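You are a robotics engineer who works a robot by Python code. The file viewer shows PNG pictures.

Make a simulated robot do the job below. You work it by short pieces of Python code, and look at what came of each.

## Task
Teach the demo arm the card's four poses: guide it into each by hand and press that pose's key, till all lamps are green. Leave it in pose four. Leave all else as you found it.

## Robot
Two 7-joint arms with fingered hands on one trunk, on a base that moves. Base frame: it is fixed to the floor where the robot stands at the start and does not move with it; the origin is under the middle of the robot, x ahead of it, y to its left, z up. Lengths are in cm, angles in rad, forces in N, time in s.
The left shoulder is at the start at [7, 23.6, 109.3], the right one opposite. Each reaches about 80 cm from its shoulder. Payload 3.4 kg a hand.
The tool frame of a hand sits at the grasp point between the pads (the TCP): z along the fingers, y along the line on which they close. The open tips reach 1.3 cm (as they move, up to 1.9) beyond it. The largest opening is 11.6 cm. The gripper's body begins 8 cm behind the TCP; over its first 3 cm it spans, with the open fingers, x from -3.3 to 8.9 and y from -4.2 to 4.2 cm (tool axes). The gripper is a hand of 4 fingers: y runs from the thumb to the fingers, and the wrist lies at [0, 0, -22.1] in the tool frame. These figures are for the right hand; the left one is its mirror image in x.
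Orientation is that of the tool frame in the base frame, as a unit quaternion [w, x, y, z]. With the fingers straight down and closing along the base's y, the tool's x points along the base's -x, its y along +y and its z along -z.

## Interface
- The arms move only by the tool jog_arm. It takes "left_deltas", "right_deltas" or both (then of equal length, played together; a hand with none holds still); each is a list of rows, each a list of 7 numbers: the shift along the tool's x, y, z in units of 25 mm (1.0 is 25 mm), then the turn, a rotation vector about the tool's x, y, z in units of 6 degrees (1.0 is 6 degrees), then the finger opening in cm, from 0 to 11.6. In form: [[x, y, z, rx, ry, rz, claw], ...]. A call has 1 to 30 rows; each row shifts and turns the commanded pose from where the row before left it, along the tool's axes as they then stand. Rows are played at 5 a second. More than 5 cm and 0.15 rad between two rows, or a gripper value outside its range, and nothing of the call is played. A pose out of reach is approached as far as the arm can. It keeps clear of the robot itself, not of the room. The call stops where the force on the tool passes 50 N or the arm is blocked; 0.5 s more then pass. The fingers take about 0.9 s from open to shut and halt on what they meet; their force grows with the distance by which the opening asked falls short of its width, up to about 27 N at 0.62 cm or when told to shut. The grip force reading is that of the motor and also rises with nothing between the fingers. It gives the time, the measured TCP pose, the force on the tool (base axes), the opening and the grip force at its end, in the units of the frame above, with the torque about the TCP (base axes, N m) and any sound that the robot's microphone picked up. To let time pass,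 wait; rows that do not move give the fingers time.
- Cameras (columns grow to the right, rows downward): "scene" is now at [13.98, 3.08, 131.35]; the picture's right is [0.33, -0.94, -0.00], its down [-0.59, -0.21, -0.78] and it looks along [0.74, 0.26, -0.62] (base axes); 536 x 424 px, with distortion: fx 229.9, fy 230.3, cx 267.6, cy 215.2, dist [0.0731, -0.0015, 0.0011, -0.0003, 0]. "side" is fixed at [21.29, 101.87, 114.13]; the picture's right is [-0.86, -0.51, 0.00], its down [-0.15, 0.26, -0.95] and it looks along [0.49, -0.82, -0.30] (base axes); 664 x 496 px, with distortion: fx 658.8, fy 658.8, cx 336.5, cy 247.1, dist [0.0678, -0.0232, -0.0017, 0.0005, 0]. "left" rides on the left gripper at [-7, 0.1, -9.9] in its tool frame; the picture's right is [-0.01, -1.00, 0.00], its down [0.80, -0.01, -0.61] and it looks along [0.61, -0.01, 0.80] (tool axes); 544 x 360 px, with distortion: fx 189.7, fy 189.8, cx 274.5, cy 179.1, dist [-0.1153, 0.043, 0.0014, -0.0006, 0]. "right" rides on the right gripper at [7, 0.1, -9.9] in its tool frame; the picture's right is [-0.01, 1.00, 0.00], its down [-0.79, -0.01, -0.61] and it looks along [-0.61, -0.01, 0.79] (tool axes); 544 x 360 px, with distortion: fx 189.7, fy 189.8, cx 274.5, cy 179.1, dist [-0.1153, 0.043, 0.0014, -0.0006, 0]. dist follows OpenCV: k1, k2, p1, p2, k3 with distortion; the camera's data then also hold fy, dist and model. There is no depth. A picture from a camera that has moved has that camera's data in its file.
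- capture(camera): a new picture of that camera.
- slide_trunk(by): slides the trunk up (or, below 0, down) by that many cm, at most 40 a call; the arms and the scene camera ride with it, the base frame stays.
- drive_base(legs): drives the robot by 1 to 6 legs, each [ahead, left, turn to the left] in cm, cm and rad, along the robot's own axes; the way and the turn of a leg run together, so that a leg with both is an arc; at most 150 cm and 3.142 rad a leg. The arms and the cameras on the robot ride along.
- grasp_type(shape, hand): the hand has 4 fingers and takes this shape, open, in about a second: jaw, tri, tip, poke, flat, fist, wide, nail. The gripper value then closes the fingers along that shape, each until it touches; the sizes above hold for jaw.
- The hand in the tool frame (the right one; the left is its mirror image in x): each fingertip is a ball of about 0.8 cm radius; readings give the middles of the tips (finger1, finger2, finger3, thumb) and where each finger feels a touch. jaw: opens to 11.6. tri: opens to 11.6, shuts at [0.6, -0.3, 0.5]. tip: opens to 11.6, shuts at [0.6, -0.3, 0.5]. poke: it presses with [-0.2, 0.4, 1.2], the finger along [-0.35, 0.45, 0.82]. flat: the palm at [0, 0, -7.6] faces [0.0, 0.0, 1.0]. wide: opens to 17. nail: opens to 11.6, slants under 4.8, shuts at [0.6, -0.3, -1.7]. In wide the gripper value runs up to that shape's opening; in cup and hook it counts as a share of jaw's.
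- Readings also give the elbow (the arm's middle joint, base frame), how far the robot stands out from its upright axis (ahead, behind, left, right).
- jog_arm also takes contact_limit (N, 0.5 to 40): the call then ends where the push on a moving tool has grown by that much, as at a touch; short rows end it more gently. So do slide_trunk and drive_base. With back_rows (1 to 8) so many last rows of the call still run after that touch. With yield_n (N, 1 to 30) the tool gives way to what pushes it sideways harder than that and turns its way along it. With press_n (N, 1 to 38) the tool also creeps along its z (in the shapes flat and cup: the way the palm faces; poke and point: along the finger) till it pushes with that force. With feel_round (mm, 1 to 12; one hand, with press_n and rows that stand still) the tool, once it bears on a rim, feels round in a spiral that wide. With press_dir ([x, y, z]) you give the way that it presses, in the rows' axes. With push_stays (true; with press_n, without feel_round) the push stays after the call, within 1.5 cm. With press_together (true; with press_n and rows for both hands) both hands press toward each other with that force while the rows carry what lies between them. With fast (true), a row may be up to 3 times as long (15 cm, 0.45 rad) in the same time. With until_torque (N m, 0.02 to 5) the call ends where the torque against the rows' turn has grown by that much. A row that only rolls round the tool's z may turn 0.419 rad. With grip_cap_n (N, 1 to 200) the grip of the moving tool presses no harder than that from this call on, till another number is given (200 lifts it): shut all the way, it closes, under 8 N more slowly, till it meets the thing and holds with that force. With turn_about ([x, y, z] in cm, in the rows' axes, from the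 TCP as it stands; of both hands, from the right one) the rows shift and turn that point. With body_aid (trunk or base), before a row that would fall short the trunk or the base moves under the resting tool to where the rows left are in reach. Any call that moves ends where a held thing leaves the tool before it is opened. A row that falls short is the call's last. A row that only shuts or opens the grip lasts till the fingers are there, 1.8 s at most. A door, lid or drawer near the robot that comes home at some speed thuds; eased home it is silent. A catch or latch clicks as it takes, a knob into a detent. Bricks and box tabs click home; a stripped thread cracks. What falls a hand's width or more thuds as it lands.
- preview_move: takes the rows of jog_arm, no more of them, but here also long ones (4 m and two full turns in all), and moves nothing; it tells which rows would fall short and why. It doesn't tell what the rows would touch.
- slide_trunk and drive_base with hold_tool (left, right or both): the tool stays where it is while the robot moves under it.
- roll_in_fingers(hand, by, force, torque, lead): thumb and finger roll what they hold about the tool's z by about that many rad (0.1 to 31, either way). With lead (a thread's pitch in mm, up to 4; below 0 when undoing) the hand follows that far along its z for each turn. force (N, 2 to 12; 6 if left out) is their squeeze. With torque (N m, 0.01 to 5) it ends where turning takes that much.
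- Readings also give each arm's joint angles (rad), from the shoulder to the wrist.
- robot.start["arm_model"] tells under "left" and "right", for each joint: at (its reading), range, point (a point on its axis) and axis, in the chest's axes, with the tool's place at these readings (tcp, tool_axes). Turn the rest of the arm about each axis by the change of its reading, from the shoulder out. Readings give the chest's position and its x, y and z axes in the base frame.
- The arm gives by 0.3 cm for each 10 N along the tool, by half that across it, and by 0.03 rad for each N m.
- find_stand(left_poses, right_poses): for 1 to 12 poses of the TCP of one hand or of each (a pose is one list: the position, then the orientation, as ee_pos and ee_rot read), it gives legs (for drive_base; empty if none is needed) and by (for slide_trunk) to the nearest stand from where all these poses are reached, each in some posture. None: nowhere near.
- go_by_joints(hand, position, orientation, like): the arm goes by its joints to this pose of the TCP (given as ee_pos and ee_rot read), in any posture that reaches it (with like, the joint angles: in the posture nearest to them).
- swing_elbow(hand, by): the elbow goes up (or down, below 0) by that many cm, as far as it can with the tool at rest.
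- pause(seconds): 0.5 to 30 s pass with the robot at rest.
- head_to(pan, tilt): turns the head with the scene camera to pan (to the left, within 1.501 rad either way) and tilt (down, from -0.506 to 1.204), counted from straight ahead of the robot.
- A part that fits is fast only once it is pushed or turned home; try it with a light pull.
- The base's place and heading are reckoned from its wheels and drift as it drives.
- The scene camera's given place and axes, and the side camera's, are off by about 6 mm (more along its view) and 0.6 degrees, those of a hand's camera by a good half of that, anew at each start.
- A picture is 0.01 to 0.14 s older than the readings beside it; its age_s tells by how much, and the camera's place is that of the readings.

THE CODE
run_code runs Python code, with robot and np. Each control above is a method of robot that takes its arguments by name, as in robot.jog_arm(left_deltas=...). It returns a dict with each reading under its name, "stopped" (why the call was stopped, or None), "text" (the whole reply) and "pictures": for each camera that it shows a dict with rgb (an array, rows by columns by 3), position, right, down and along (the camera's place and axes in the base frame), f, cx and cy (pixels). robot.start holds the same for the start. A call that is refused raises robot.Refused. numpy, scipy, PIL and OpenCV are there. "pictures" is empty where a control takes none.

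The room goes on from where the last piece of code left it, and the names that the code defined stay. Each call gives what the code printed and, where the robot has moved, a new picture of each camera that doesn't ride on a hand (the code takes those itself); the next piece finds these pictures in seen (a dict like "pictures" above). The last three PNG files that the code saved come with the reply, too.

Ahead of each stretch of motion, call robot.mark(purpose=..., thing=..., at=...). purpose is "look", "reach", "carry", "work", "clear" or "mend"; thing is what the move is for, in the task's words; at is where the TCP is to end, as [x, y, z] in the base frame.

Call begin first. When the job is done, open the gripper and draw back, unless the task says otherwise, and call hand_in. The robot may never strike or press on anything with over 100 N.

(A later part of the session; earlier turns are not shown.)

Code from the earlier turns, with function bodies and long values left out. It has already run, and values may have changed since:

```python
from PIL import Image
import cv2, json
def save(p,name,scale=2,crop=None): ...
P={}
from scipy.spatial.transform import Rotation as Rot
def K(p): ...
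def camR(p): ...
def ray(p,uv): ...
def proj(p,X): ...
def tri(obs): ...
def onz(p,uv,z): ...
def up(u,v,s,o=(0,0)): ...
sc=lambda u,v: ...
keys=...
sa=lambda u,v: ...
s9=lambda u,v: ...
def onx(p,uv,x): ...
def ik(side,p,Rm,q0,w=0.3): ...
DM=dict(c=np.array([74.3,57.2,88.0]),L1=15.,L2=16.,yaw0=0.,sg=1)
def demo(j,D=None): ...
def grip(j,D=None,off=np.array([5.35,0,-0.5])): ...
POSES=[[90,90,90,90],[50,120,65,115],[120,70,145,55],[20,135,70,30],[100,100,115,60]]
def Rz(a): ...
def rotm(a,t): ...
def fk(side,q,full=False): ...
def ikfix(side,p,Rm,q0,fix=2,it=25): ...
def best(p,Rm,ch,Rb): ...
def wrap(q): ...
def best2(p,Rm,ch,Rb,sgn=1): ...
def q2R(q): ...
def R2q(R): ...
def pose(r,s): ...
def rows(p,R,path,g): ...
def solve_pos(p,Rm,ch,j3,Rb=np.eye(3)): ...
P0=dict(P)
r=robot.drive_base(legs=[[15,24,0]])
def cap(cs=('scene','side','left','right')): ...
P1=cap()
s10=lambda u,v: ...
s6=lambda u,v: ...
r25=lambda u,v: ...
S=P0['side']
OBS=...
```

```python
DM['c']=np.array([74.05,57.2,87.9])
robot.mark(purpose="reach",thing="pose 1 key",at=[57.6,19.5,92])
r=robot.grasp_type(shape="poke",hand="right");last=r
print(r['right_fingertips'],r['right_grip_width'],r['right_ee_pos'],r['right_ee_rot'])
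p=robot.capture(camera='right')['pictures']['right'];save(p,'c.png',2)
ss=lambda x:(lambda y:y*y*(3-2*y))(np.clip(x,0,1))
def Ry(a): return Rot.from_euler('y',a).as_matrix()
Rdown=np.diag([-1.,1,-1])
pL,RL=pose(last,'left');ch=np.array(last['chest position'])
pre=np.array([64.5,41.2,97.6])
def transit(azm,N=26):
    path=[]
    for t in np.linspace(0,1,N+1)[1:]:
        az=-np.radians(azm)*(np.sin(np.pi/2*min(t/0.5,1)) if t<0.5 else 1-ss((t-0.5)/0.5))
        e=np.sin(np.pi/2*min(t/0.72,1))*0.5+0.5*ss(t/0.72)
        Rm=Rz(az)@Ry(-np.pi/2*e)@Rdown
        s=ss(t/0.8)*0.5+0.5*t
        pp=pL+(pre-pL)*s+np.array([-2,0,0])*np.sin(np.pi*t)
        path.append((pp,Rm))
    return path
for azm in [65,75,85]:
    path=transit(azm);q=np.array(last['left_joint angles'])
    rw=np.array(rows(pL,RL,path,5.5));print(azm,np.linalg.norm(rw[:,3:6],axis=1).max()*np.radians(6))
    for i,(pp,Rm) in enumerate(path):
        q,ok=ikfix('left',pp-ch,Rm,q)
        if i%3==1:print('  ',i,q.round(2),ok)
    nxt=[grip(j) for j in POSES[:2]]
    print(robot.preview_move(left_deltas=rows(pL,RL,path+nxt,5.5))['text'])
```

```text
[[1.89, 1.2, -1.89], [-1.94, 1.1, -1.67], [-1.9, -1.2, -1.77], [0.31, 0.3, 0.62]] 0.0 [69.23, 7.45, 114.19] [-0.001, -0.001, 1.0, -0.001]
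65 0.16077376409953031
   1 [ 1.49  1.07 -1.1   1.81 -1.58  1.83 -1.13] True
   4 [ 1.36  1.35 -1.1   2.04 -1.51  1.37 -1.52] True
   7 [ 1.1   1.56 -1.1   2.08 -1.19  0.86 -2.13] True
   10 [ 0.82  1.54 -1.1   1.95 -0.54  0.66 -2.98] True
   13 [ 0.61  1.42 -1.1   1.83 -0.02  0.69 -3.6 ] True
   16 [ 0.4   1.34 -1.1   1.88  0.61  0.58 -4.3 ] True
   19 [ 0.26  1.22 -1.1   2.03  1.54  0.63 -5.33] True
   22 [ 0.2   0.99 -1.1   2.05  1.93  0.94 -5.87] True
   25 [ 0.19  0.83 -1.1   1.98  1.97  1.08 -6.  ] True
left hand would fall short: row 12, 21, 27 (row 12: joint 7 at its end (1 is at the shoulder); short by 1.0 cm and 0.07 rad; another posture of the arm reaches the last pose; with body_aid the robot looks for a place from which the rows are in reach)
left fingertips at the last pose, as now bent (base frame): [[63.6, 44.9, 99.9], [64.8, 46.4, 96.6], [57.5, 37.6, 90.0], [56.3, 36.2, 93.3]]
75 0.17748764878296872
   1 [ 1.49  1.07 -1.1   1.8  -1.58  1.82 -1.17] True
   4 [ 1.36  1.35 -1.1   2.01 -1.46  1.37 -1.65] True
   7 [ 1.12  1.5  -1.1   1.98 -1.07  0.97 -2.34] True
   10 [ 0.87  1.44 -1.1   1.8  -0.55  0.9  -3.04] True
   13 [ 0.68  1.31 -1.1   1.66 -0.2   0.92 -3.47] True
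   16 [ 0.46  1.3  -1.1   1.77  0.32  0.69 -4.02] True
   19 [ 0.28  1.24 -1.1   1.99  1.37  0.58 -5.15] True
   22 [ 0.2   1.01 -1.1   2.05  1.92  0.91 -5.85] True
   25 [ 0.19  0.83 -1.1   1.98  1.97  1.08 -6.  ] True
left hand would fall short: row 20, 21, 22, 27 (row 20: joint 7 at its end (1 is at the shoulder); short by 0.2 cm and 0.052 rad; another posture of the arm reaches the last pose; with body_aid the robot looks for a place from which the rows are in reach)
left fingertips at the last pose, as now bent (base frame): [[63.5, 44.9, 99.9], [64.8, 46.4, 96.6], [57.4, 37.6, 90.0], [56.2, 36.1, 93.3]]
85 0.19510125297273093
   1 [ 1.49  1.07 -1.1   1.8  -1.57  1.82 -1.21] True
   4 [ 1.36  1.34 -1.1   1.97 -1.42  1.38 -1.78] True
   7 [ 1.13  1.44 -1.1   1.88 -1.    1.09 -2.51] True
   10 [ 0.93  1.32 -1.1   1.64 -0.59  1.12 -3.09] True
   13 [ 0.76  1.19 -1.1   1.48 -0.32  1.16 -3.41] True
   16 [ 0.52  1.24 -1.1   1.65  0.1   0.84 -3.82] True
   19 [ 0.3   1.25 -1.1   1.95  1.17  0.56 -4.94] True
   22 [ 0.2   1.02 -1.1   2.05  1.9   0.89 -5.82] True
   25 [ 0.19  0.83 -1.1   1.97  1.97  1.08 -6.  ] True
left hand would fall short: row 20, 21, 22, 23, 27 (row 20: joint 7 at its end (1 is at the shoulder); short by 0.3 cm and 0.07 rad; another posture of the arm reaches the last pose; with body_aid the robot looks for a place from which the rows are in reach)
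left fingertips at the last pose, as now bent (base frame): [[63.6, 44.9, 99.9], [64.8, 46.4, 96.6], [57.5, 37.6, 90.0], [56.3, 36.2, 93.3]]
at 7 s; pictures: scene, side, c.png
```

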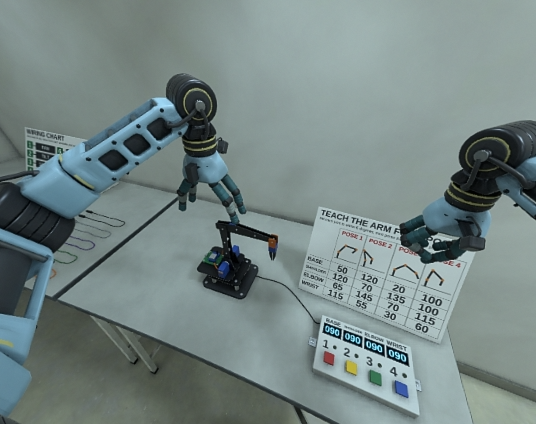

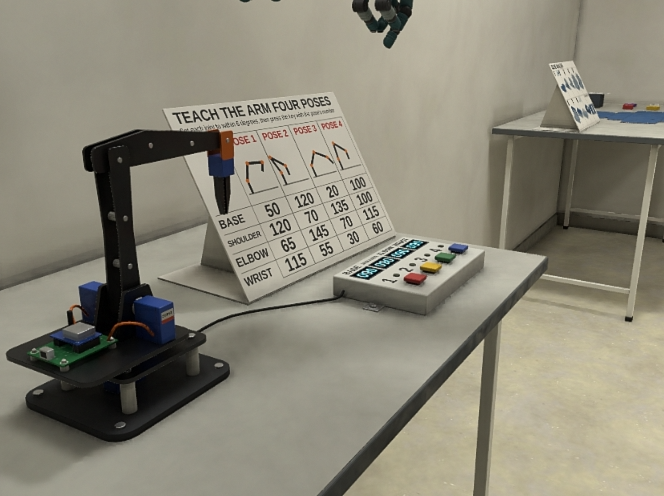

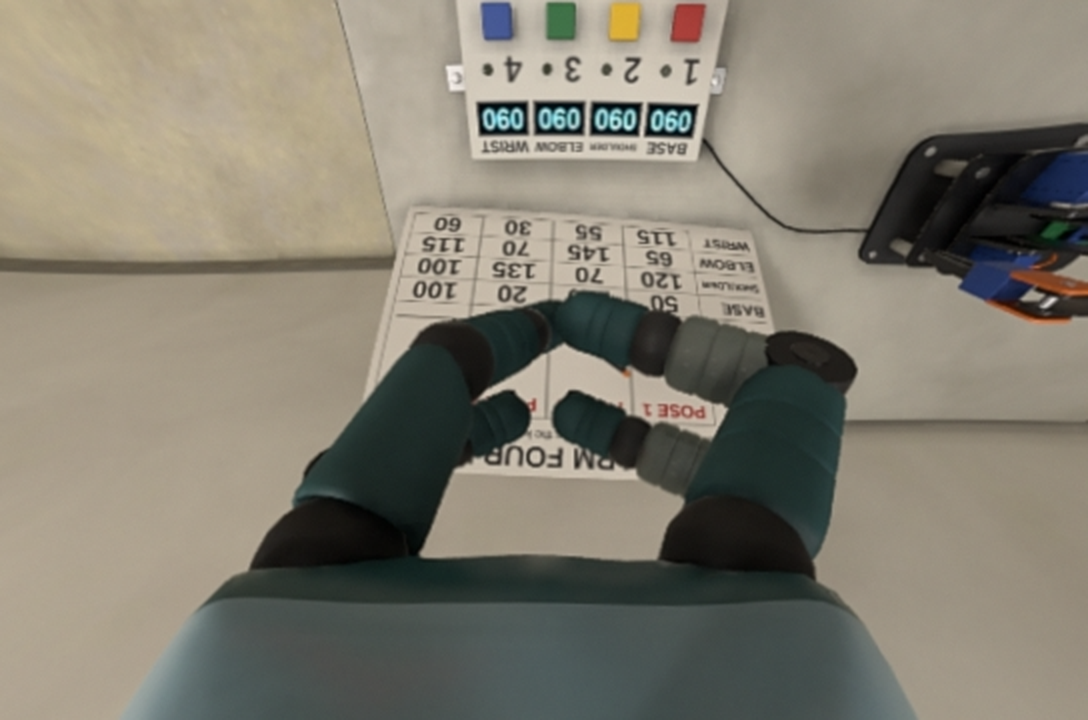

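```python
def solve_neg(p,Rm,ch,j3):
    q,ok=ikfix('left',p-ch,Rm,[0.5,0.7,j3,1.6,-1.5,-0.9,-1.8])
    if q[5]>0: q[5]*=-1;q[4]+=np.pi;q[6]+=np.pi
    return wrap(q),ok
Rg=grip(POSES[0])[1]
q0=np.array(last['left_joint angles'])
for j in POSES:
    print(j,[ (solve_neg(*grip(j),ch,j3)[0].round(2).tolist()) for j3 in (-0.9,-1.4,-1.9)])
qt,ok=solve_neg(pre,Rg,ch,-1.3);print(qt.round(2),ok)
path=[]
for t in np.linspace(0,1,9)[1:]:
    pp,RR=fk('left',q0+(qt-q0)*t);path.append((pp+ch,RR));print((pp+ch).round(0),RR[:,2].round(2),RR[:,0].round(2))
path.append(grip(POSES[0]))
for a,b in zip(POSES[:-1],POSES[1:]):
    for t in np.linspace(0,1,6)[1:]:
        path.append(grip(np.array(a)+(np.array(b)-a)*t))
for n in [9,29]:print(robot.preview_move(left_deltas=rows(pL,RL,path[:n],5.5))['text'])
# knuckles in tool frame
def tool_pt(p,r,side,uv,x):
    pp,RR=pose(r,side);o,d=ray(p,uv);o=RR.T@(o-pp);d=RR.T@d;return (o+d*(x-o[0])/d[0]).round(1)
print('open',[tool_pt(P1['right'],last,'right',r25(*uv),1.9) for uv in [(945,350),(955,385),(1005,455),(925,700)]])
print('poke',[tool_pt(p,last,'right',up(*uv,2),1.9) for uv in [(585,318),(655,342),(800,375),(740,560)]])
```

```text
[90, 90, 90, 90] [[0.26, 0.62, -0.9, 1.7, -1.14, -0.82, -2.91], [0.64, 0.75, -1.4, 1.7, -0.96, -1.07, -2.72], [1.04, 0.73, -1.9, 1.7, -0.77, -1.27, -2.54]]
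[50, 120, 65, 115] [[0.03, 1.11, -0.9, 1.82, -2.3, -0.58, -2.15], [0.44, 1.18, -1.4, 1.82, -2.03, -0.72, -2.31], [0.86, 1.17, -1.9, 1.82, -1.85, -0.86, -2.39]]
[120, 70, 145, 55] [[0.46, 0.21, -0.9, 0.87, -1.27, -1.12, -2.6], [0.66, 0.3, -1.4, 0.87, -0.85, -1.29, -2.5], [0.88, 0.28, -1.9, 0.87, -0.44, -1.41, -2.34]]
[20, 135, 70, 30] [[-0.05, 1.09, -0.9, 1.34, -3.13, -1.23, -0.42], [0.3, 1.16, -1.4, 1.34, -2.88, -1.25, -0.57], [0.66, 1.15, -1.9, 1.34, -2.66, -1.3, -0.7]]
[100, 100, 115, 60] [[0.33, 0.3, -0.9, 1.14, -1.44, -0.89, -2.69], [0.59, 0.42, -1.4, 1.14, -1.07, -1.13, -2.6], [0.88, 0.4, -1.9, 1.14, -0.72, -1.32, -2.44]]
[ 0.36  0.87 -1.3   1.97 -1.11 -1.18 -2.8 ] True
[ 67.  45. 113.] [ 0.11 -0.27 -0.96] [-0.95  0.26 -0.18]
[ 68.  38. 109.] [ 0.2  -0.54 -0.82] [-0.83  0.36 -0.43]
[ 69.  32. 107.] [ 0.3  -0.73 -0.61] [-0.67  0.29 -0.68]
[ 70.  28. 106.] [ 0.43 -0.82 -0.37] [-0.5   0.12 -0.86]
[ 70.  28. 106.] [ 0.6  -0.78 -0.15] [-0.32 -0.06 -0.95]
[ 70.  30. 104.] [ 0.79 -0.61 -0.  ] [-0.13 -0.17 -0.98]
[ 69.  35. 101.] [ 0.94 -0.34  0.04] [-0.   -0.14 -0.99]
[64. 41. 98.] [ 1.  0. -0.] [-0. -0. -1.]
every row is in reach
left fingertips at the last pose, as now bent (base frame): [[73.9, 47.8, 99.5], [73.9, 47.8, 95.7], [73.9, 34.6, 95.7], [73.9, 34.6, 99.5]]
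every row is in reach
left fingertips at the last pose, as now bent (base frame): [[75.4, 48.5, 90.7], [75.3, 48.8, 86.9], [77.6, 35.9, 85.7], [77.7, 35.5, 89.5]]
open [array([1.9, 6.8, 0.9]), array([ 1.9,  6.2, -0.9]), array([ 1.9,  6. , -3.4]), array([ 1.9,  2.9, -7.6])]
poke [array([ 1.9,  1.1, -1.7]), array([ 1.9,  2.6, -2.8]), array([ 1.9,  5.5, -4. ]), array([ 1.9,  2.7, -7.7])]
at 7 s; pictures: scene, side
```

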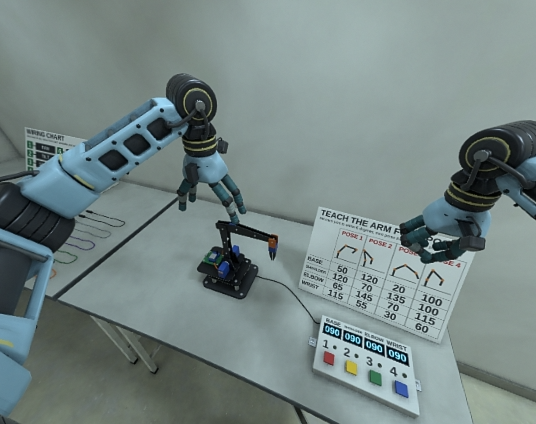

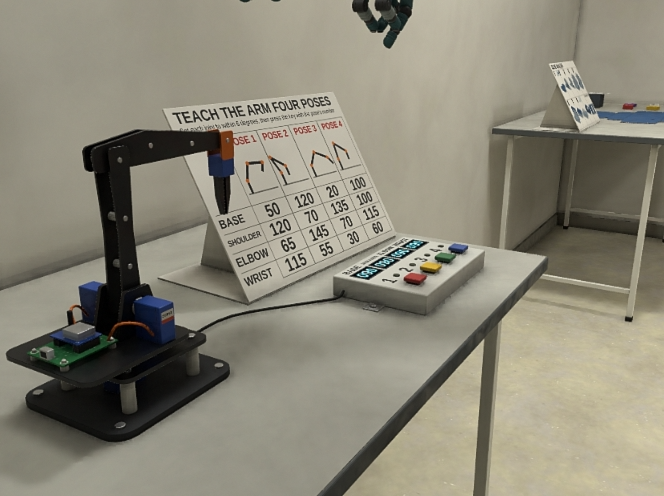

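```python
def transit2(qt,N=24,bulge=np.array([0,0,0.])):
    path=[];q=q0.copy();qs=[]
    p0m,R0m=fk('left',q0);dp=pL-(p0m+ch);
    for t in np.linspace(0,1,N+1)[1:]:
        s=0.5*t+0.5*ss(t)
        qn=q0+(qt-q0)*s;qn[[0,1,3]]=q[[0,1,3]]
        tgt=pL+(pre-pL)*s+bulge*np.sin(np.pi*s)
        for _ in range(15):
            pp,RR,pts,axs=fk('left',qn,True);J=np.cross(axs,pp-pts).T[:,[0,1,3]]
            qn[[0,1,3]]+=np.linalg.solve(J.T@J+np.eye(3),J.T@(tgt-ch-dp*(1-s)-pp))
        q=qn;qs.append(q.copy());path.append((tgt,fk('left',q)[1]))
    path[-1]=(pre,Rg)
    return path,np.array(qs)
cands={}
for j3,bl in [(-1.3,(0,-4,1)),(-1.5,(0,-6,2)),(-1.1,(0,-7,2))]:
    qt,ok=solve_neg(pre,Rg,ch,j3)
    path,qs=transit2(qt,bulge=np.array(bl,float));cands[j3]=path
    rw=np.array(rows(pL,RL,path,5.5));print(j3,'max turn',np.linalg.norm(rw[:,3:6],axis=1).max()*np.radians(6),'total',np.linalg.norm(rw[:,3:6],axis=1).sum()*6)
    print(qs[2::4].round(2));print([ (pp.round(0).tolist(),RR[:,2].round(1).tolist()) for pp,RR in path[2::4]])
    print(robot.preview_move(left_deltas=rows(pL,RL,path,5.5))['text'].split('\n')[0])
    print(robot.preview_move(left_deltas=rows(pL,RL,path+[grip(j) for j in POSES],5.5))['text'].split('\n')[0])
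```

```text
-1.3 max turn 0.11523086247238357 total 135.2715036609295
[[ 1.5   1.08 -1.12  1.82 -1.53  1.74 -1.05]
 [ 1.35  1.32 -1.15  2.03 -1.46  1.22 -1.37]
 [ 1.07  1.47 -1.19  2.15 -1.36  0.58 -1.75]
 [ 0.72  1.44 -1.23  2.18 -1.27 -0.08 -2.14]
 [ 0.46  1.21 -1.27  2.13 -1.18 -0.67 -2.5 ]
 [ 0.37  0.93 -1.3   2.01 -1.12 -1.11 -2.76]]
[([64.0, 51.0, 117.0], [0.2, -0.1, -1.0]), ([64.0, 47.0, 114.0], [0.4, -0.4, -0.8]), ([64.0, 44.0, 110.0], [0.5, -0.6, -0.6]), ([64.0, 42.0, 106.0], [0.7, -0.6, -0.3]), ([64.0, 41.0, 101.0], [0.9, -0.4, -0.1]), ([64.0, 41.0, 98.0], [1.0, -0.1, -0.0])]
every row is in reach
every row is in reach
-1.5 max turn 0.11967923477551402 total 138.36145815528639
[[ 1.52  1.08 -1.14  1.82 -1.53  1.74 -1.05]
 [ 1.41  1.3  -1.2   2.04 -1.44  1.19 -1.36]
 [ 1.16  1.45 -1.28  2.16 -1.34  0.54 -1.73]
 [ 0.84  1.41 -1.36  2.2  -1.23 -0.14 -2.11]
 [ 0.62  1.2  -1.44  2.14 -1.13 -0.75 -2.45]
 [ 0.54  0.94 -1.49  2.01 -1.06 -1.19 -2.71]]
[([64.0, 50.0, 117.0], [0.2, -0.1, -1.0]), ([64.0, 46.0, 115.0], [0.4, -0.4, -0.8]), ([64.0, 42.0, 111.0], [0.5, -0.7, -0.5]), ([64.0, 40.0, 107.0], [0.7, -0.7, -0.2]), ([64.0, 40.0, 102.0], [0.9, -0.4, -0.1]), ([64.0, 41.0, 98.0], [1.0, -0.1, -0.0])]
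every row is in reach
every row is in reach
-1.1 max turn 0.12357877898481066 total 143.34336433994164
[[ 1.49  1.06 -1.1   1.82 -1.54  1.75 -1.06]
 [ 1.33  1.26 -1.1   2.04 -1.47  1.24 -1.38]
 [ 1.02  1.39 -1.1   2.15 -1.39  0.63 -1.77]
 [ 0.63  1.38 -1.1   2.17 -1.31 -0.01 -2.18]
 [ 0.33  1.17 -1.1   2.12 -1.23 -0.58 -2.54]
 [ 0.2   0.88 -1.1   2.   -1.18 -1.01 -2.81]]
[([64.0, 50.0, 117.0], [0.2, -0.1, -1.0]), ([64.0, 45.0, 115.0], [0.4, -0.4, -0.8]), ([64.0, 41.0, 111.0], [0.5, -0.7, -0.6]), ([64.0, 39.0, 107.0], [0.7, -0.7, -0.3]), ([64.0, 40.0, 102.0], [0.9, -0.4, -0.1]), ([64.0, 41.0, 98.0], [1.0, -0.1, 0.0])]
every row is in reach
every row is in reach
at 7 s; pictures: scene, side
```

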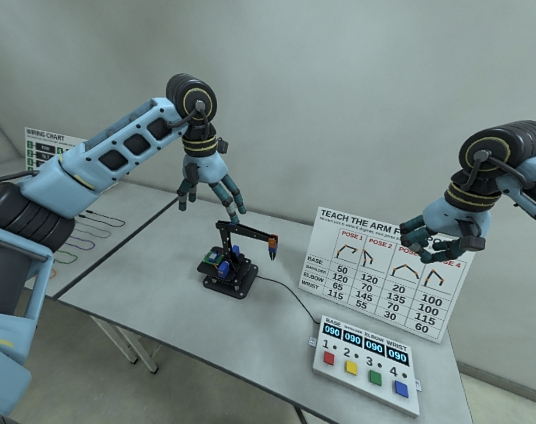

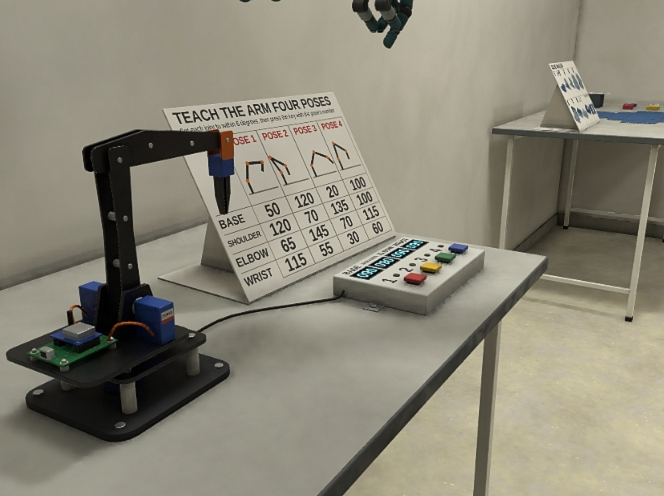

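```python
path=cands[-1.3]
g=list(np.linspace(11.6,5.5,len(path)+1)[1:])
robot.mark(purpose="reach",thing="demo arm's claw",at=pre.tolist())
r=robot.jog_arm(left_deltas=rows(pL,RL,path,g));last=r;print(r['text'])
cmdL=path[-1]
P2=cap();R2=r
save(P2['left'],'a.png',2.5)
save(P2['right'],'c.png',2.5)
```

```text
time: 13.0
left_ee_pos: [64.34, 41.27, 97.76]
left_ee_rot: [0.707, -0.001, 0.707, 0.001]
left_contact_force: [-0.2, 0.7, -0.3]
left_moment: [0.0, 0.0, -0.04]
left_grip_width: 5.45
left_grip_force: 0.1
left_shape: jaw
left_fingertips: [[-1.94, 3.41, 0.53], [1.95, 3.52, 0.51], [1.92, -3.56, 0.31], [-1.91, -3.47, 0.42]]
left_joint angles: [0.75, 0.89, -1.731, 1.998, -0.967, -1.381, -2.7]
left_elbow: [34.39, 66.96, 112.77]
right_ee_pos: [69.23, 7.42, 114.18]
right_ee_rot: [-0.002, -0.001, 1.0, -0.001]
right_contact_force: [-0.5, -0.4, 0.2]
right_moment: [0.0, 0.03, 0.01]
right_grip_width: 0.0
right_grip_force: 0.0
right_shape: poke
right_fingertips: [[1.9, 1.3, -2.05], [-1.93, 1.24, -2.11], [-1.94, -1.26, -2.09], [0.14, 0.13, 0.66]]
right_joint angles: [1.499, 0.517, -1.157, 1.351, -1.723, 1.923, 2.365]
right_elbow: [47.15, -11.07, 126.75]
left joints allow a turn about the tool's z of: [0.349, -5.934]
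trunk travel left (down, up): [-77.9, 16.1]
robot x, y, heading: [14.56, 23.74, 0.002]
stands out: [59.6, 26.3, 49.7, 42.4]
chest position: [15.13, 23.76, 127.13]
chest axes: [[1.0, 0.0032, -0.0027], [-0.0032, 1.0, -0.0002], [0.0027, 0.0002, 1.0]]
head pan, tilt: [0.339, 0.668]
at 13 s; pictures: scene, side, a.png, c.png
```

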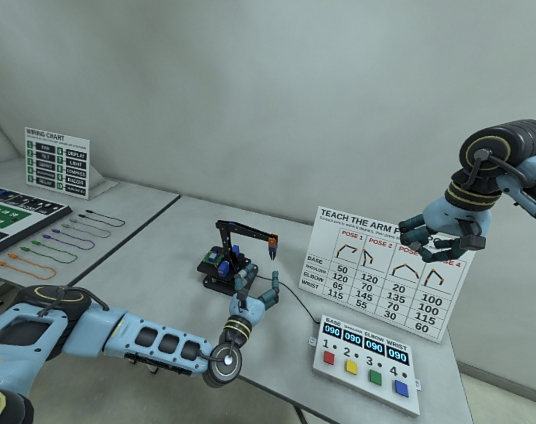

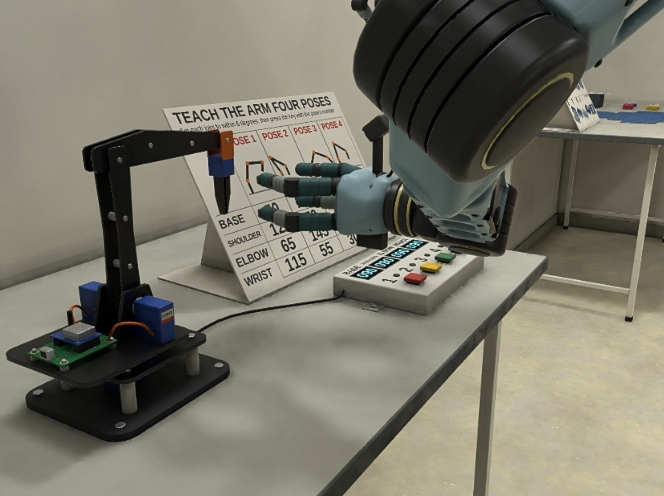

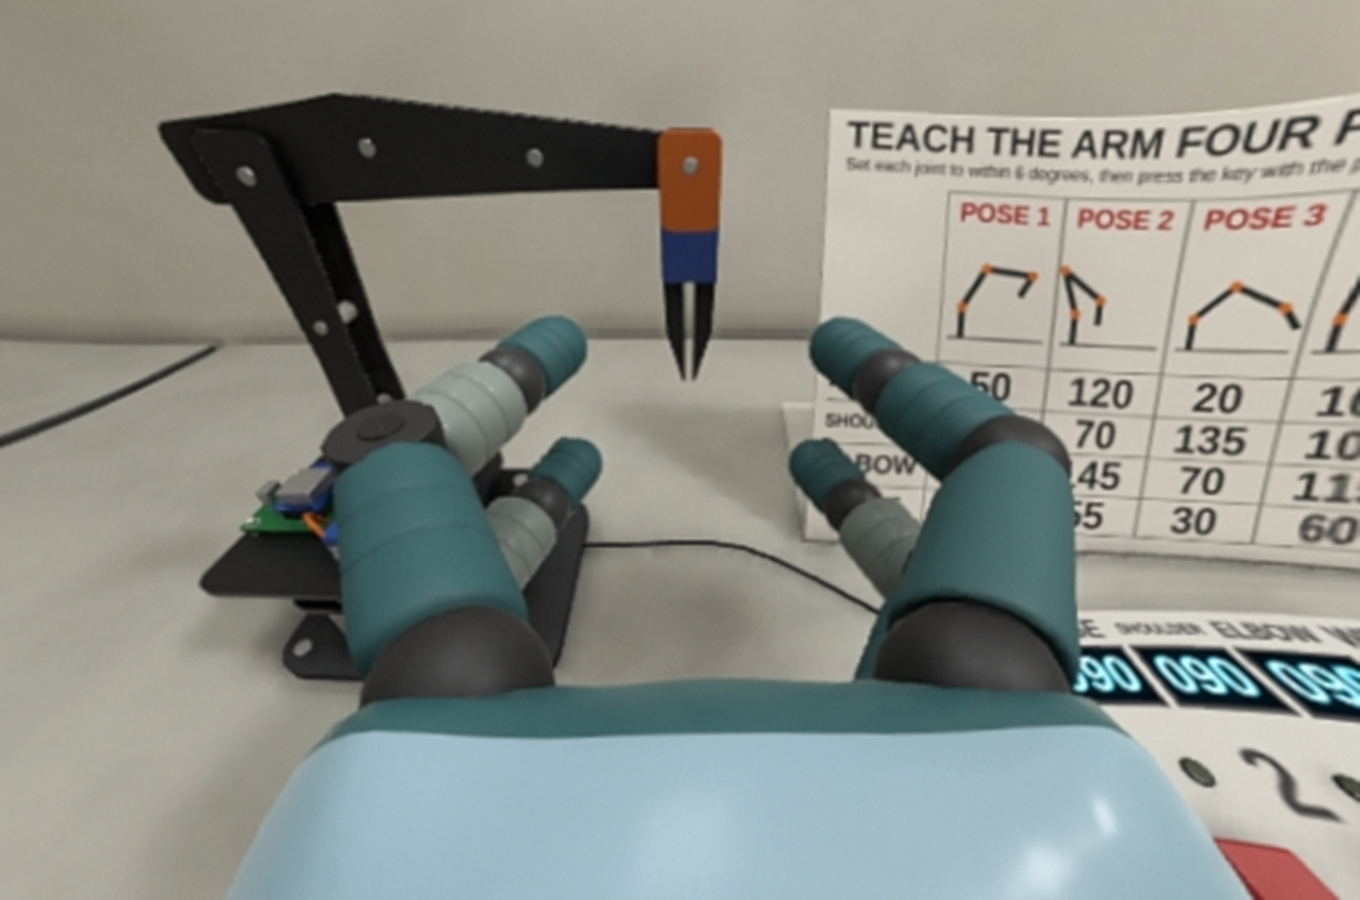

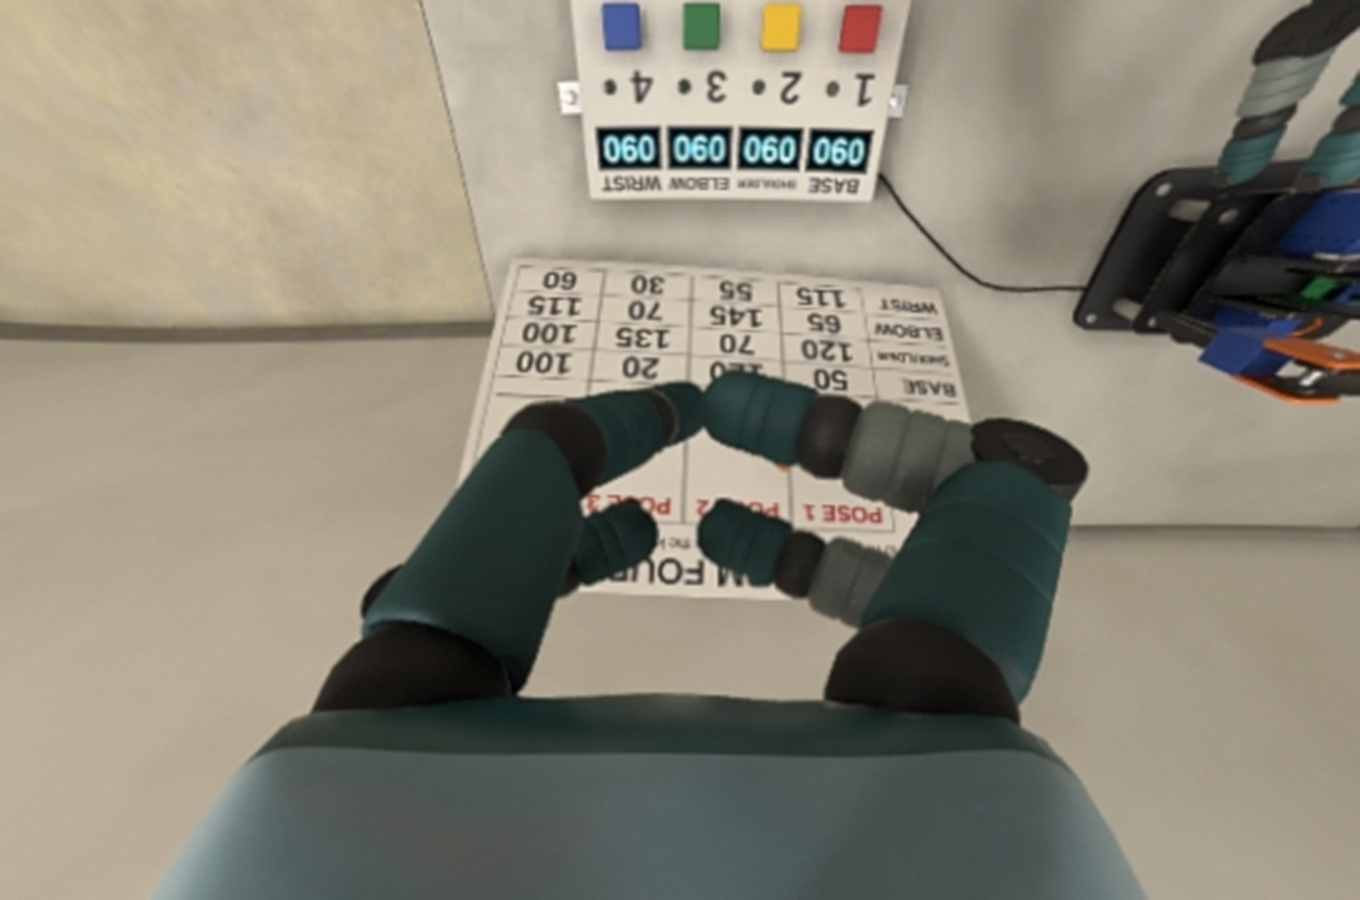

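```python
L2=P2['left']
save(L2,'a.png',10,(245,40,310,160))
save(P2['side'],'b.png',6,(190,115,400,260))
l25=r25
OB2={'wrist':l25(690,165),'elbow':l25(247,175),'u1':l25(320,327),'f1':l25(367,147),'f2':l25(535,157),'A':l25(301,648),'tip':l25(689,379),'C2':l25(520,479)}
for k,uv in OB2.items():
    X,e=tri(OBS[k]+[(L2,uv)]);print(k,X.round(2),np.array(e).tolist(), 'only left on x:',onx(L2,uv,X[0]).round(2))
pp,RR=pose(R2,'left')
tips=np.array(R2['left_fingertips'])@RR.T+pp;print(tips.round(2))
for c in ['left','side','right','scene']:print(c,proj(P2[c],tips).round(1).tolist())
```

```text
wrist [ 72.61  41.17 102.87] [[0.8, 0.7], [0.2, 0.0], [4.1, 1.5], [0.6, 2.5]] only left on x: [ 72.61  41.22 103.06]
elbow [ 72.89  57.16 102.9 ] [[0.4, 0.2], [-0.1, -0.2], [0.5, 0.3]] only left on x: [ 72.89  57.19 102.92]
u1 [73.05 57.15 97.01] [[-0.4, -0.2], [0.2, 0.1], [-0.7, -0.1], [1.7, 0.4]] only left on x: [73.05 57.33 97.06]
f1 [ 73.27  52.66 103.71] [[0.5, 0.3], [-0.2, -0.2], [0.5, 0.3]] only left on x: [ 73.27  52.7  103.73]
f2 [ 73.11  46.68 103.23] [[0.6, 0.0], [0.0, -0.3], [-0.2, 0.8]] only left on x: [ 73.11  46.65 103.29]
A [68.41 64.41 78.79] [[-2.2, -2.1], [0.1, 0.7], [-0.5, 0.5], [0.7, -1.0]] only left on x: [68.41 64.69 78.46]
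tip [73.71 41.28 93.92] [[0.4, -0.6], [0.4, -0.3], [-1.1, 1.3]] only left on x: [73.71 41.15 94.09]
C2 [78.48 52.56 83.38] [[0.6, 0.6], [-0.3, 0.1], [1.3, 1.6], [0.3, 1.2]] only left on x: [78.48 52.55 83.64]
[[64.86 44.68 99.7 ]
 [64.84 44.79 95.81]
 [64.66 37.71 95.84]
 [64.77 37.8  99.67]]
left [[218.5, 140.9], [225.7, 189.7], [323.1, 192.0], [331.4, 143.2]]
side [[263.7, 178.9], [264.5, 213.5], [301.2, 200.9], [299.5, 169.3]]
right [[661.5, 44.5], [576.7, 55.0], [501.2, 63.3], [545.3, 62.8]]
scene [[250.0, 266.1], [250.3, 275.1], [274.2, 282.8], [274.2, 273.5]]
at 13 s; pictures: a.png, b.png
```

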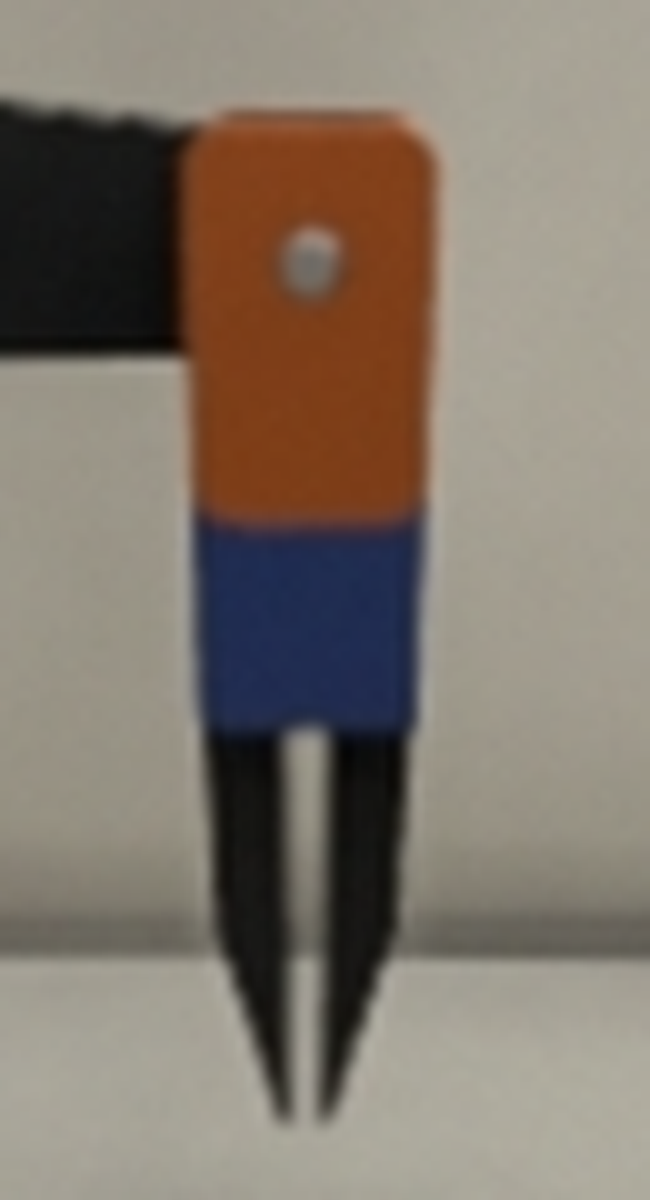

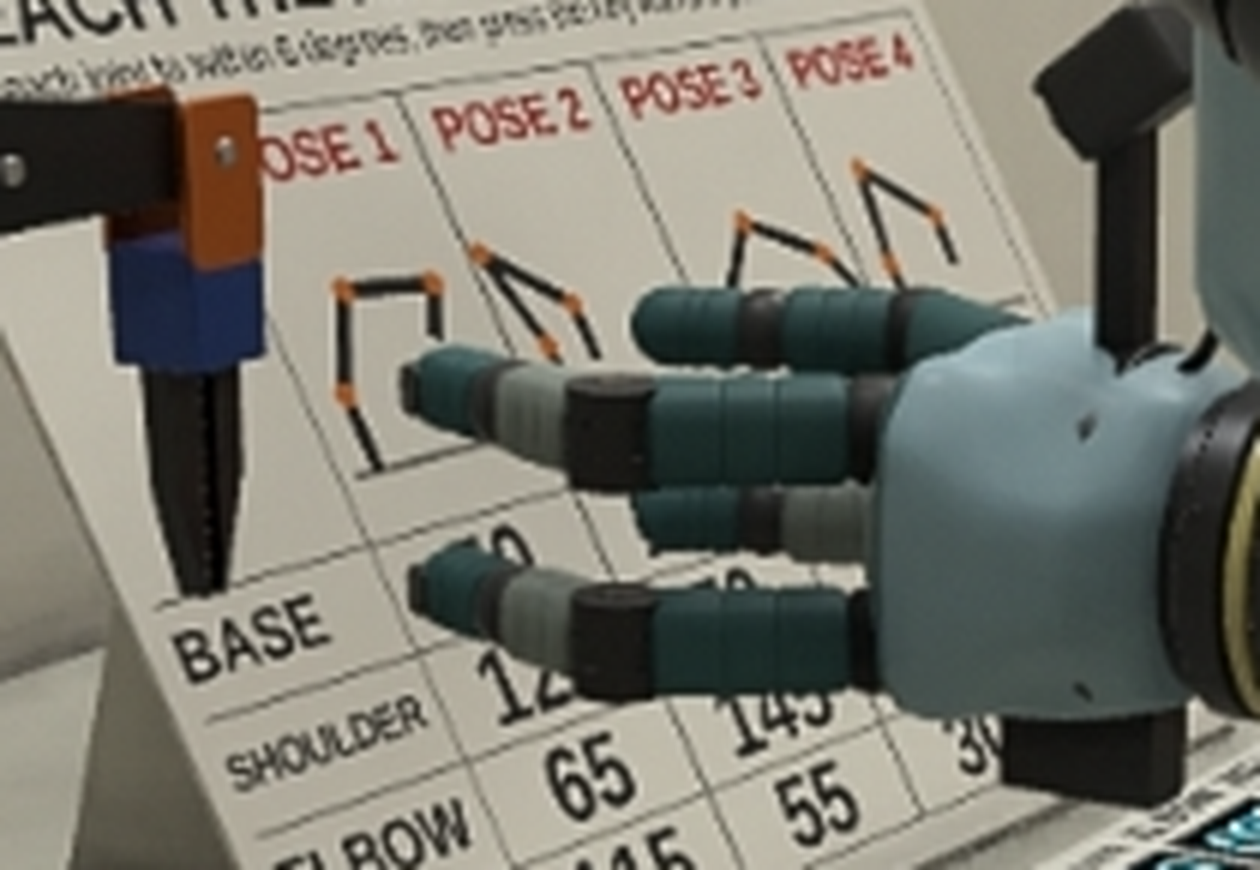

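```python
def ony(p,uv,y):
    o,d=ray(p,uv);return o+d*(y-o[1])/d[1]
lc=lambda u,v:up(u,v,10,(245,40))
for n,uv,x in [('screw',(311,263),72.6),('orange bot',(310,527),72.7),('blue bl',(203,733),72.9),('blue br',(417,733),72.9),('claw tl',(208,745),73.4),('claw tr',(408,745),73.4),('claw ml',(217,935),73.4),('claw mr',(398,935),73.4),('tip l',(280,1120),73.4),('tip r',(330,1120),73.4),('fore under',(150,355),73.2)]:
    print(n,onx(L2,lc(*uv),x).round(2))
sw=lambda u,v:up(u,v,10,(180,120))
for n,uv,y in [('blue back far',(292,550),42.25),('blue back near',(428,567),42.25),('blue front near',(542,543),40.15),('claw back far',(337,600),42.2),('claw front near',(499,600),40.2),('claw back near',(432,600),42.2),('tip far',(400,938),41.5),('tip near',(476,935),40.9)]:
    print(n,ony(S,sw(*uv),y).round(2))
rc=lambda u,v:up(u,v,10,(440,70))
for n,uv,y in [('blue front bot near',(490,607),40.15),('blue front bot far',(392,740),40.15),('blue front top near',(650,655),40.15),('blue front top far',(535,800),40.15)]:
    print(n,ony(P1['right'],rc(*uv),y).round(2))
```

```text
screw [ 72.6   41.23 103.05]
orange bot [ 72.7   41.21 100.84]
blue bl [72.9  42.23 98.83]
blue br [72.9  40.13 98.86]
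claw tl [73.4  42.21 98.55]
claw tr [73.4  40.19 98.57]
claw ml [73.4  42.15 96.48]
claw mr [73.4  40.21 96.5 ]
tip l [73.4  41.46 94.23]
tip r [73.4  40.89 94.23]
fore under [ 73.2   42.67 102.22]
blue back far [74.96 42.25 98.74]
blue back near [72.85 42.25 98.75]
blue front near [72.84 40.15 98.7 ]
claw back far [74.34 42.2  98.19]
claw front near [73.52 40.2  97.93]
claw back near [72.85 42.2  98.35]
tip far [74.27 41.5  93.85]
tip near [73.56 40.9  93.85]
blue front bot near [72.61 40.15 98.23]
blue front bot far [74.75 40.15 98.31]
blue front top near [ 72.53  40.15 100.3 ]
blue front top far [ 74.7   40.15 100.47]
at 13 s; pictures: none, as the robot has not moved
```

```python
from scipy.spatial.transform import Slerp
def line(p,R,p1,R1,n,ease=0.6):
    sl=Slerp([0,1],Rot.from_matrix([R,R1]));out=[]
    for t in np.linspace(0,1,n+1)[1:]:
        s=float(np.clip((1-ease)*t+ease*ss(t),0,1));out.append((p+(p1-p)*s,sl(s).as_matrix()))
    return out
def show(r,sides=('left','right')):
    print('stopped',r['stopped'],'t',r['time'])
    for s in sides:
        print(s,r[s+'_ee_pos'],r[s+'_ee_rot'],'F',r[s+'_contact_force'],'M',r[s+'_moment'],'w',r[s+'_grip_width'],'gf',r[s+'_grip_force'],'\n   tips',r[s+'_fingertips'],'q',r[s+'_joint angles'])
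    for l in r['text'].split('\n'):
        if any(w in l for w in ['touch','sound','heard','short','click']):print('  >',l)
DM['c']=np.array([73.9,57.2,87.95])
pL,RL=pose(last,'left')
tg=np.array([73.4,41.2,97.6])
robot.mark(purpose="reach",thing="demo arm's claw",at=tg.tolist())
r=robot.jog_arm(left_deltas=rows(pL,RL,line(pL,RL,tg,Rg,7),list(np.linspace(5.5,4.2,8)[1:])));last=r;show(r,['left'])
P3=cap();R3=r
save(P3['left'],'a.png',2.5)
save(P3['side'],'b.png',8,(180,115,330,240))
save(P3['right'],'c.png',8,(424,70,544,180))
```

```text
stopped None t 14.7
left [73.25, 41.07, 97.42] [0.707, -0.002, 0.707, 0.002] F [0.3, -0.6, -0.2] M [0.01, 0.01, -0.01] w 4.19 gf 0.1 
   tips [[-1.91, 2.81, 0.41], [1.86, 2.84, 0.43], [1.85, -2.89, 0.44], [-1.86, -2.94, 0.38]] q [0.853, 0.756, -1.665, 1.716, -0.86, -1.196, -2.641]
at 15 s; pictures: scene, side, a.png, b.png, c.png
```

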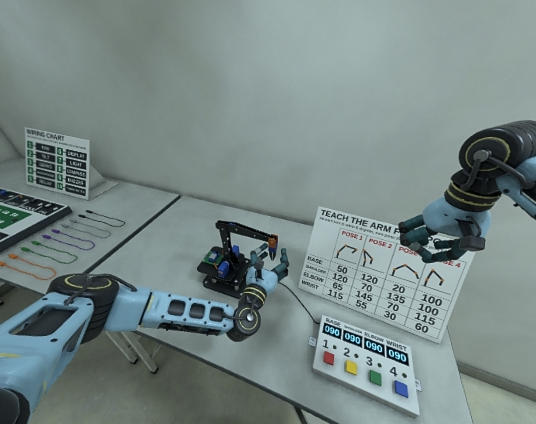

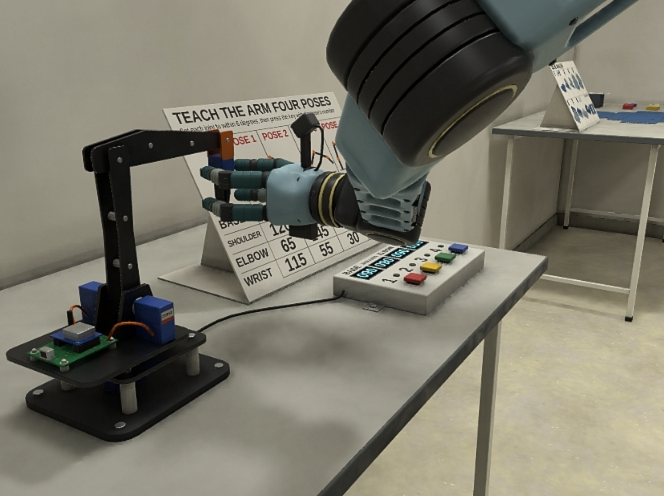

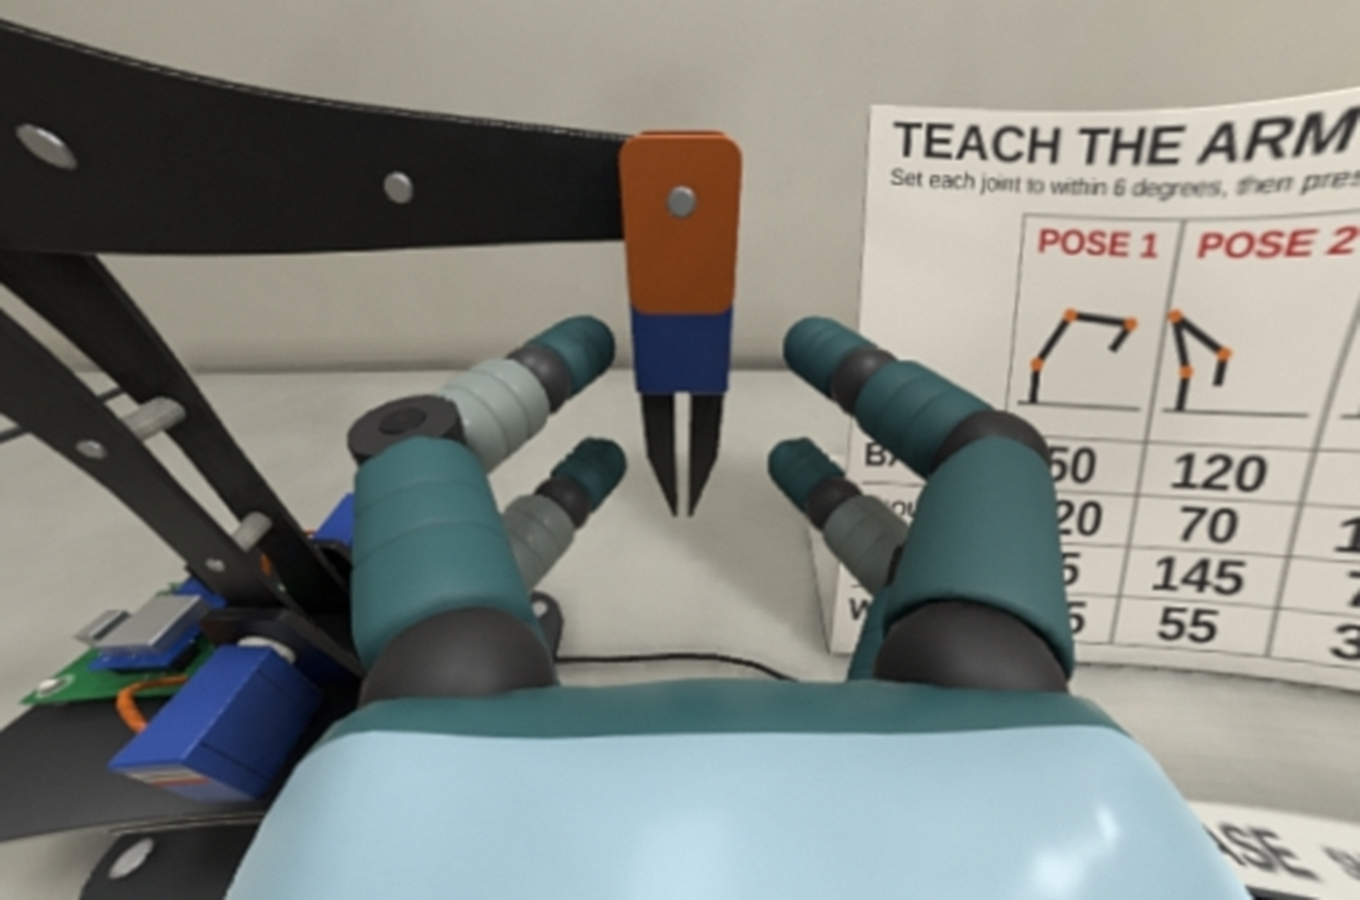

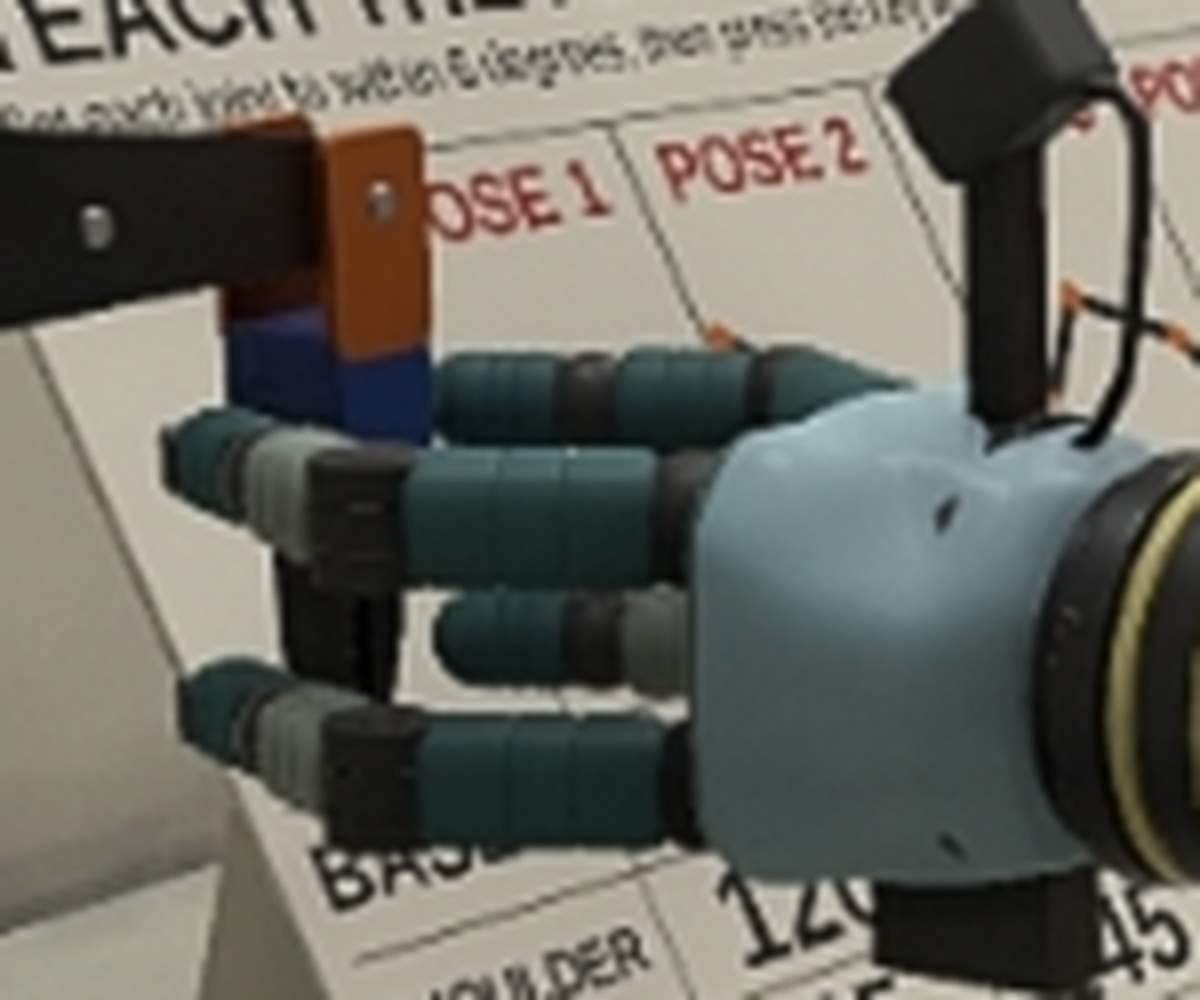

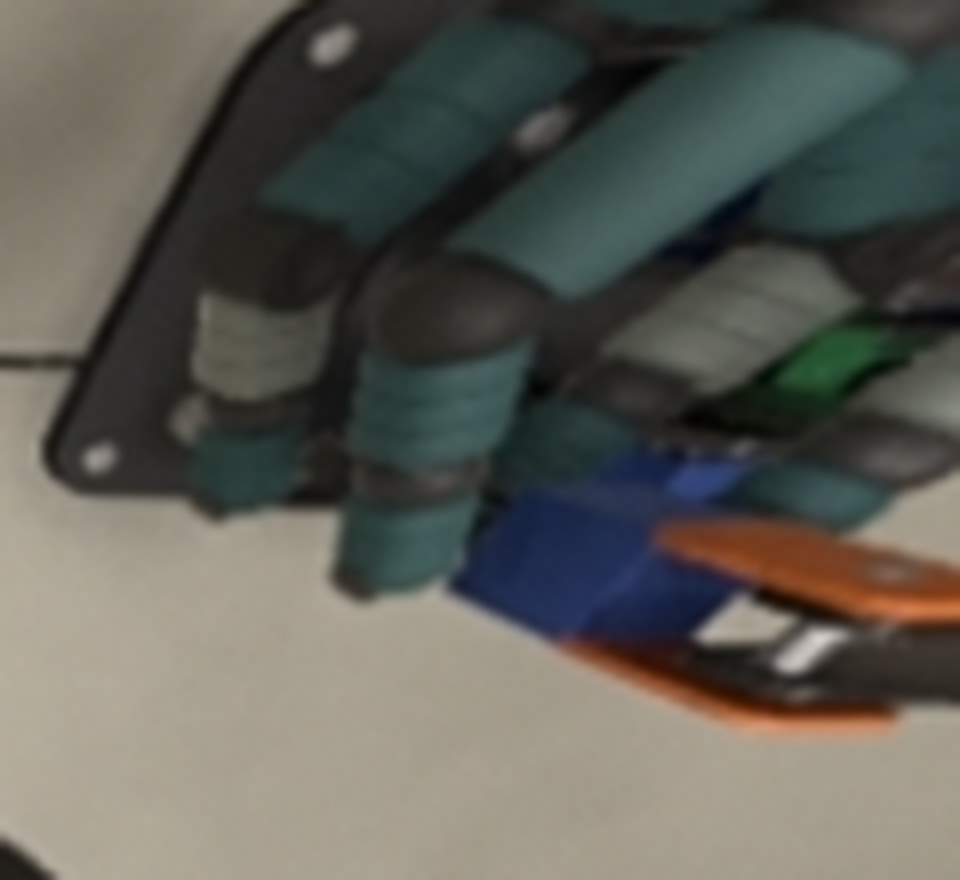

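```python
L3=P3['left']
OB3={'wrist':l25(681,201),'u1':l25(91,448),'f1':l25(46,146),'f2':l25(398,187),'tip':l25(682,515),'A':l25(131,857)}
for k,uv in OB3.items():
    X,e=tri([(L2,OB2[k]),(L3,uv)]);print(k,X.round(2),np.array(e).tolist(),tri(OBS[k])[0].round(2))
pp,RR=pose(R3,'left')
tips=np.array(R3['left_fingertips'])@RR.T+pp;print(tips.round(2))
im=Image.fromarray(L3['rgb']).crop((200,110,360,220)).resize((1280,880),Image.LANCZOS);a=np.array(im)
for uv,t in zip(proj(L3,tips),tips):
    rad=0.8/np.dot(t-L3['position'],L3['along'])*189.7*8
    cv2.circle(a,(int((uv[0]+.5-200)*8),int((uv[1]+.5-110)*8)),int(rad),(255,0,0),2)
Image.fromarray(a).save('a.png')
im=Image.fromarray(P3['side']['rgb']).crop((180,130,290,240)).resize((1100,1100),Image.LANCZOS);a=np.array(im)
for uv,t in zip(proj(S,tips),tips):
    rad=0.8/np.dot(t-S['position'],S['along'])*658.8*10
    cv2.circle(a,(int((uv[0]+.5-180)*10),int((uv[1]+.5-130)*10)),int(rad),(255,0,0),2)
Image.fromarray(a).save('b.png')
```

```text
wrist [ 72.12  41.2  103.1 ] [[0.4, 0.1], [-0.7, -0.2]] [ 72.64  41.17 102.78]
u1 [72.93 57.22 97.09] [[0.1, 0.2], [-0.3, -0.2]] [73.12 57.11 96.97]
f1 [ 73.38  52.76 103.71] [[0.1, 0.2], [-0.3, -0.3]] [ 73.3   52.63 103.69]
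f2 [ 73.4   46.73 103.25] [[0.1, 0.2], [-0.1, -0.3]] [ 73.12  46.7  103.19]
tip [73.61 41.15 94.15] [[0.0, 0.0], [-0.0, 0.0]] [73.66 41.37 93.85]
A [68.25 64.41 78.78] [[-0.0, 0.0], [0.2, -0.0]] [68.49 64.4  78.77]
[[73.64 43.88 99.33]
 [73.66 43.91 95.56]
 [73.71 38.18 95.57]
 [73.65 38.13 99.28]]
at 15 s; pictures: a.png, b.png
```

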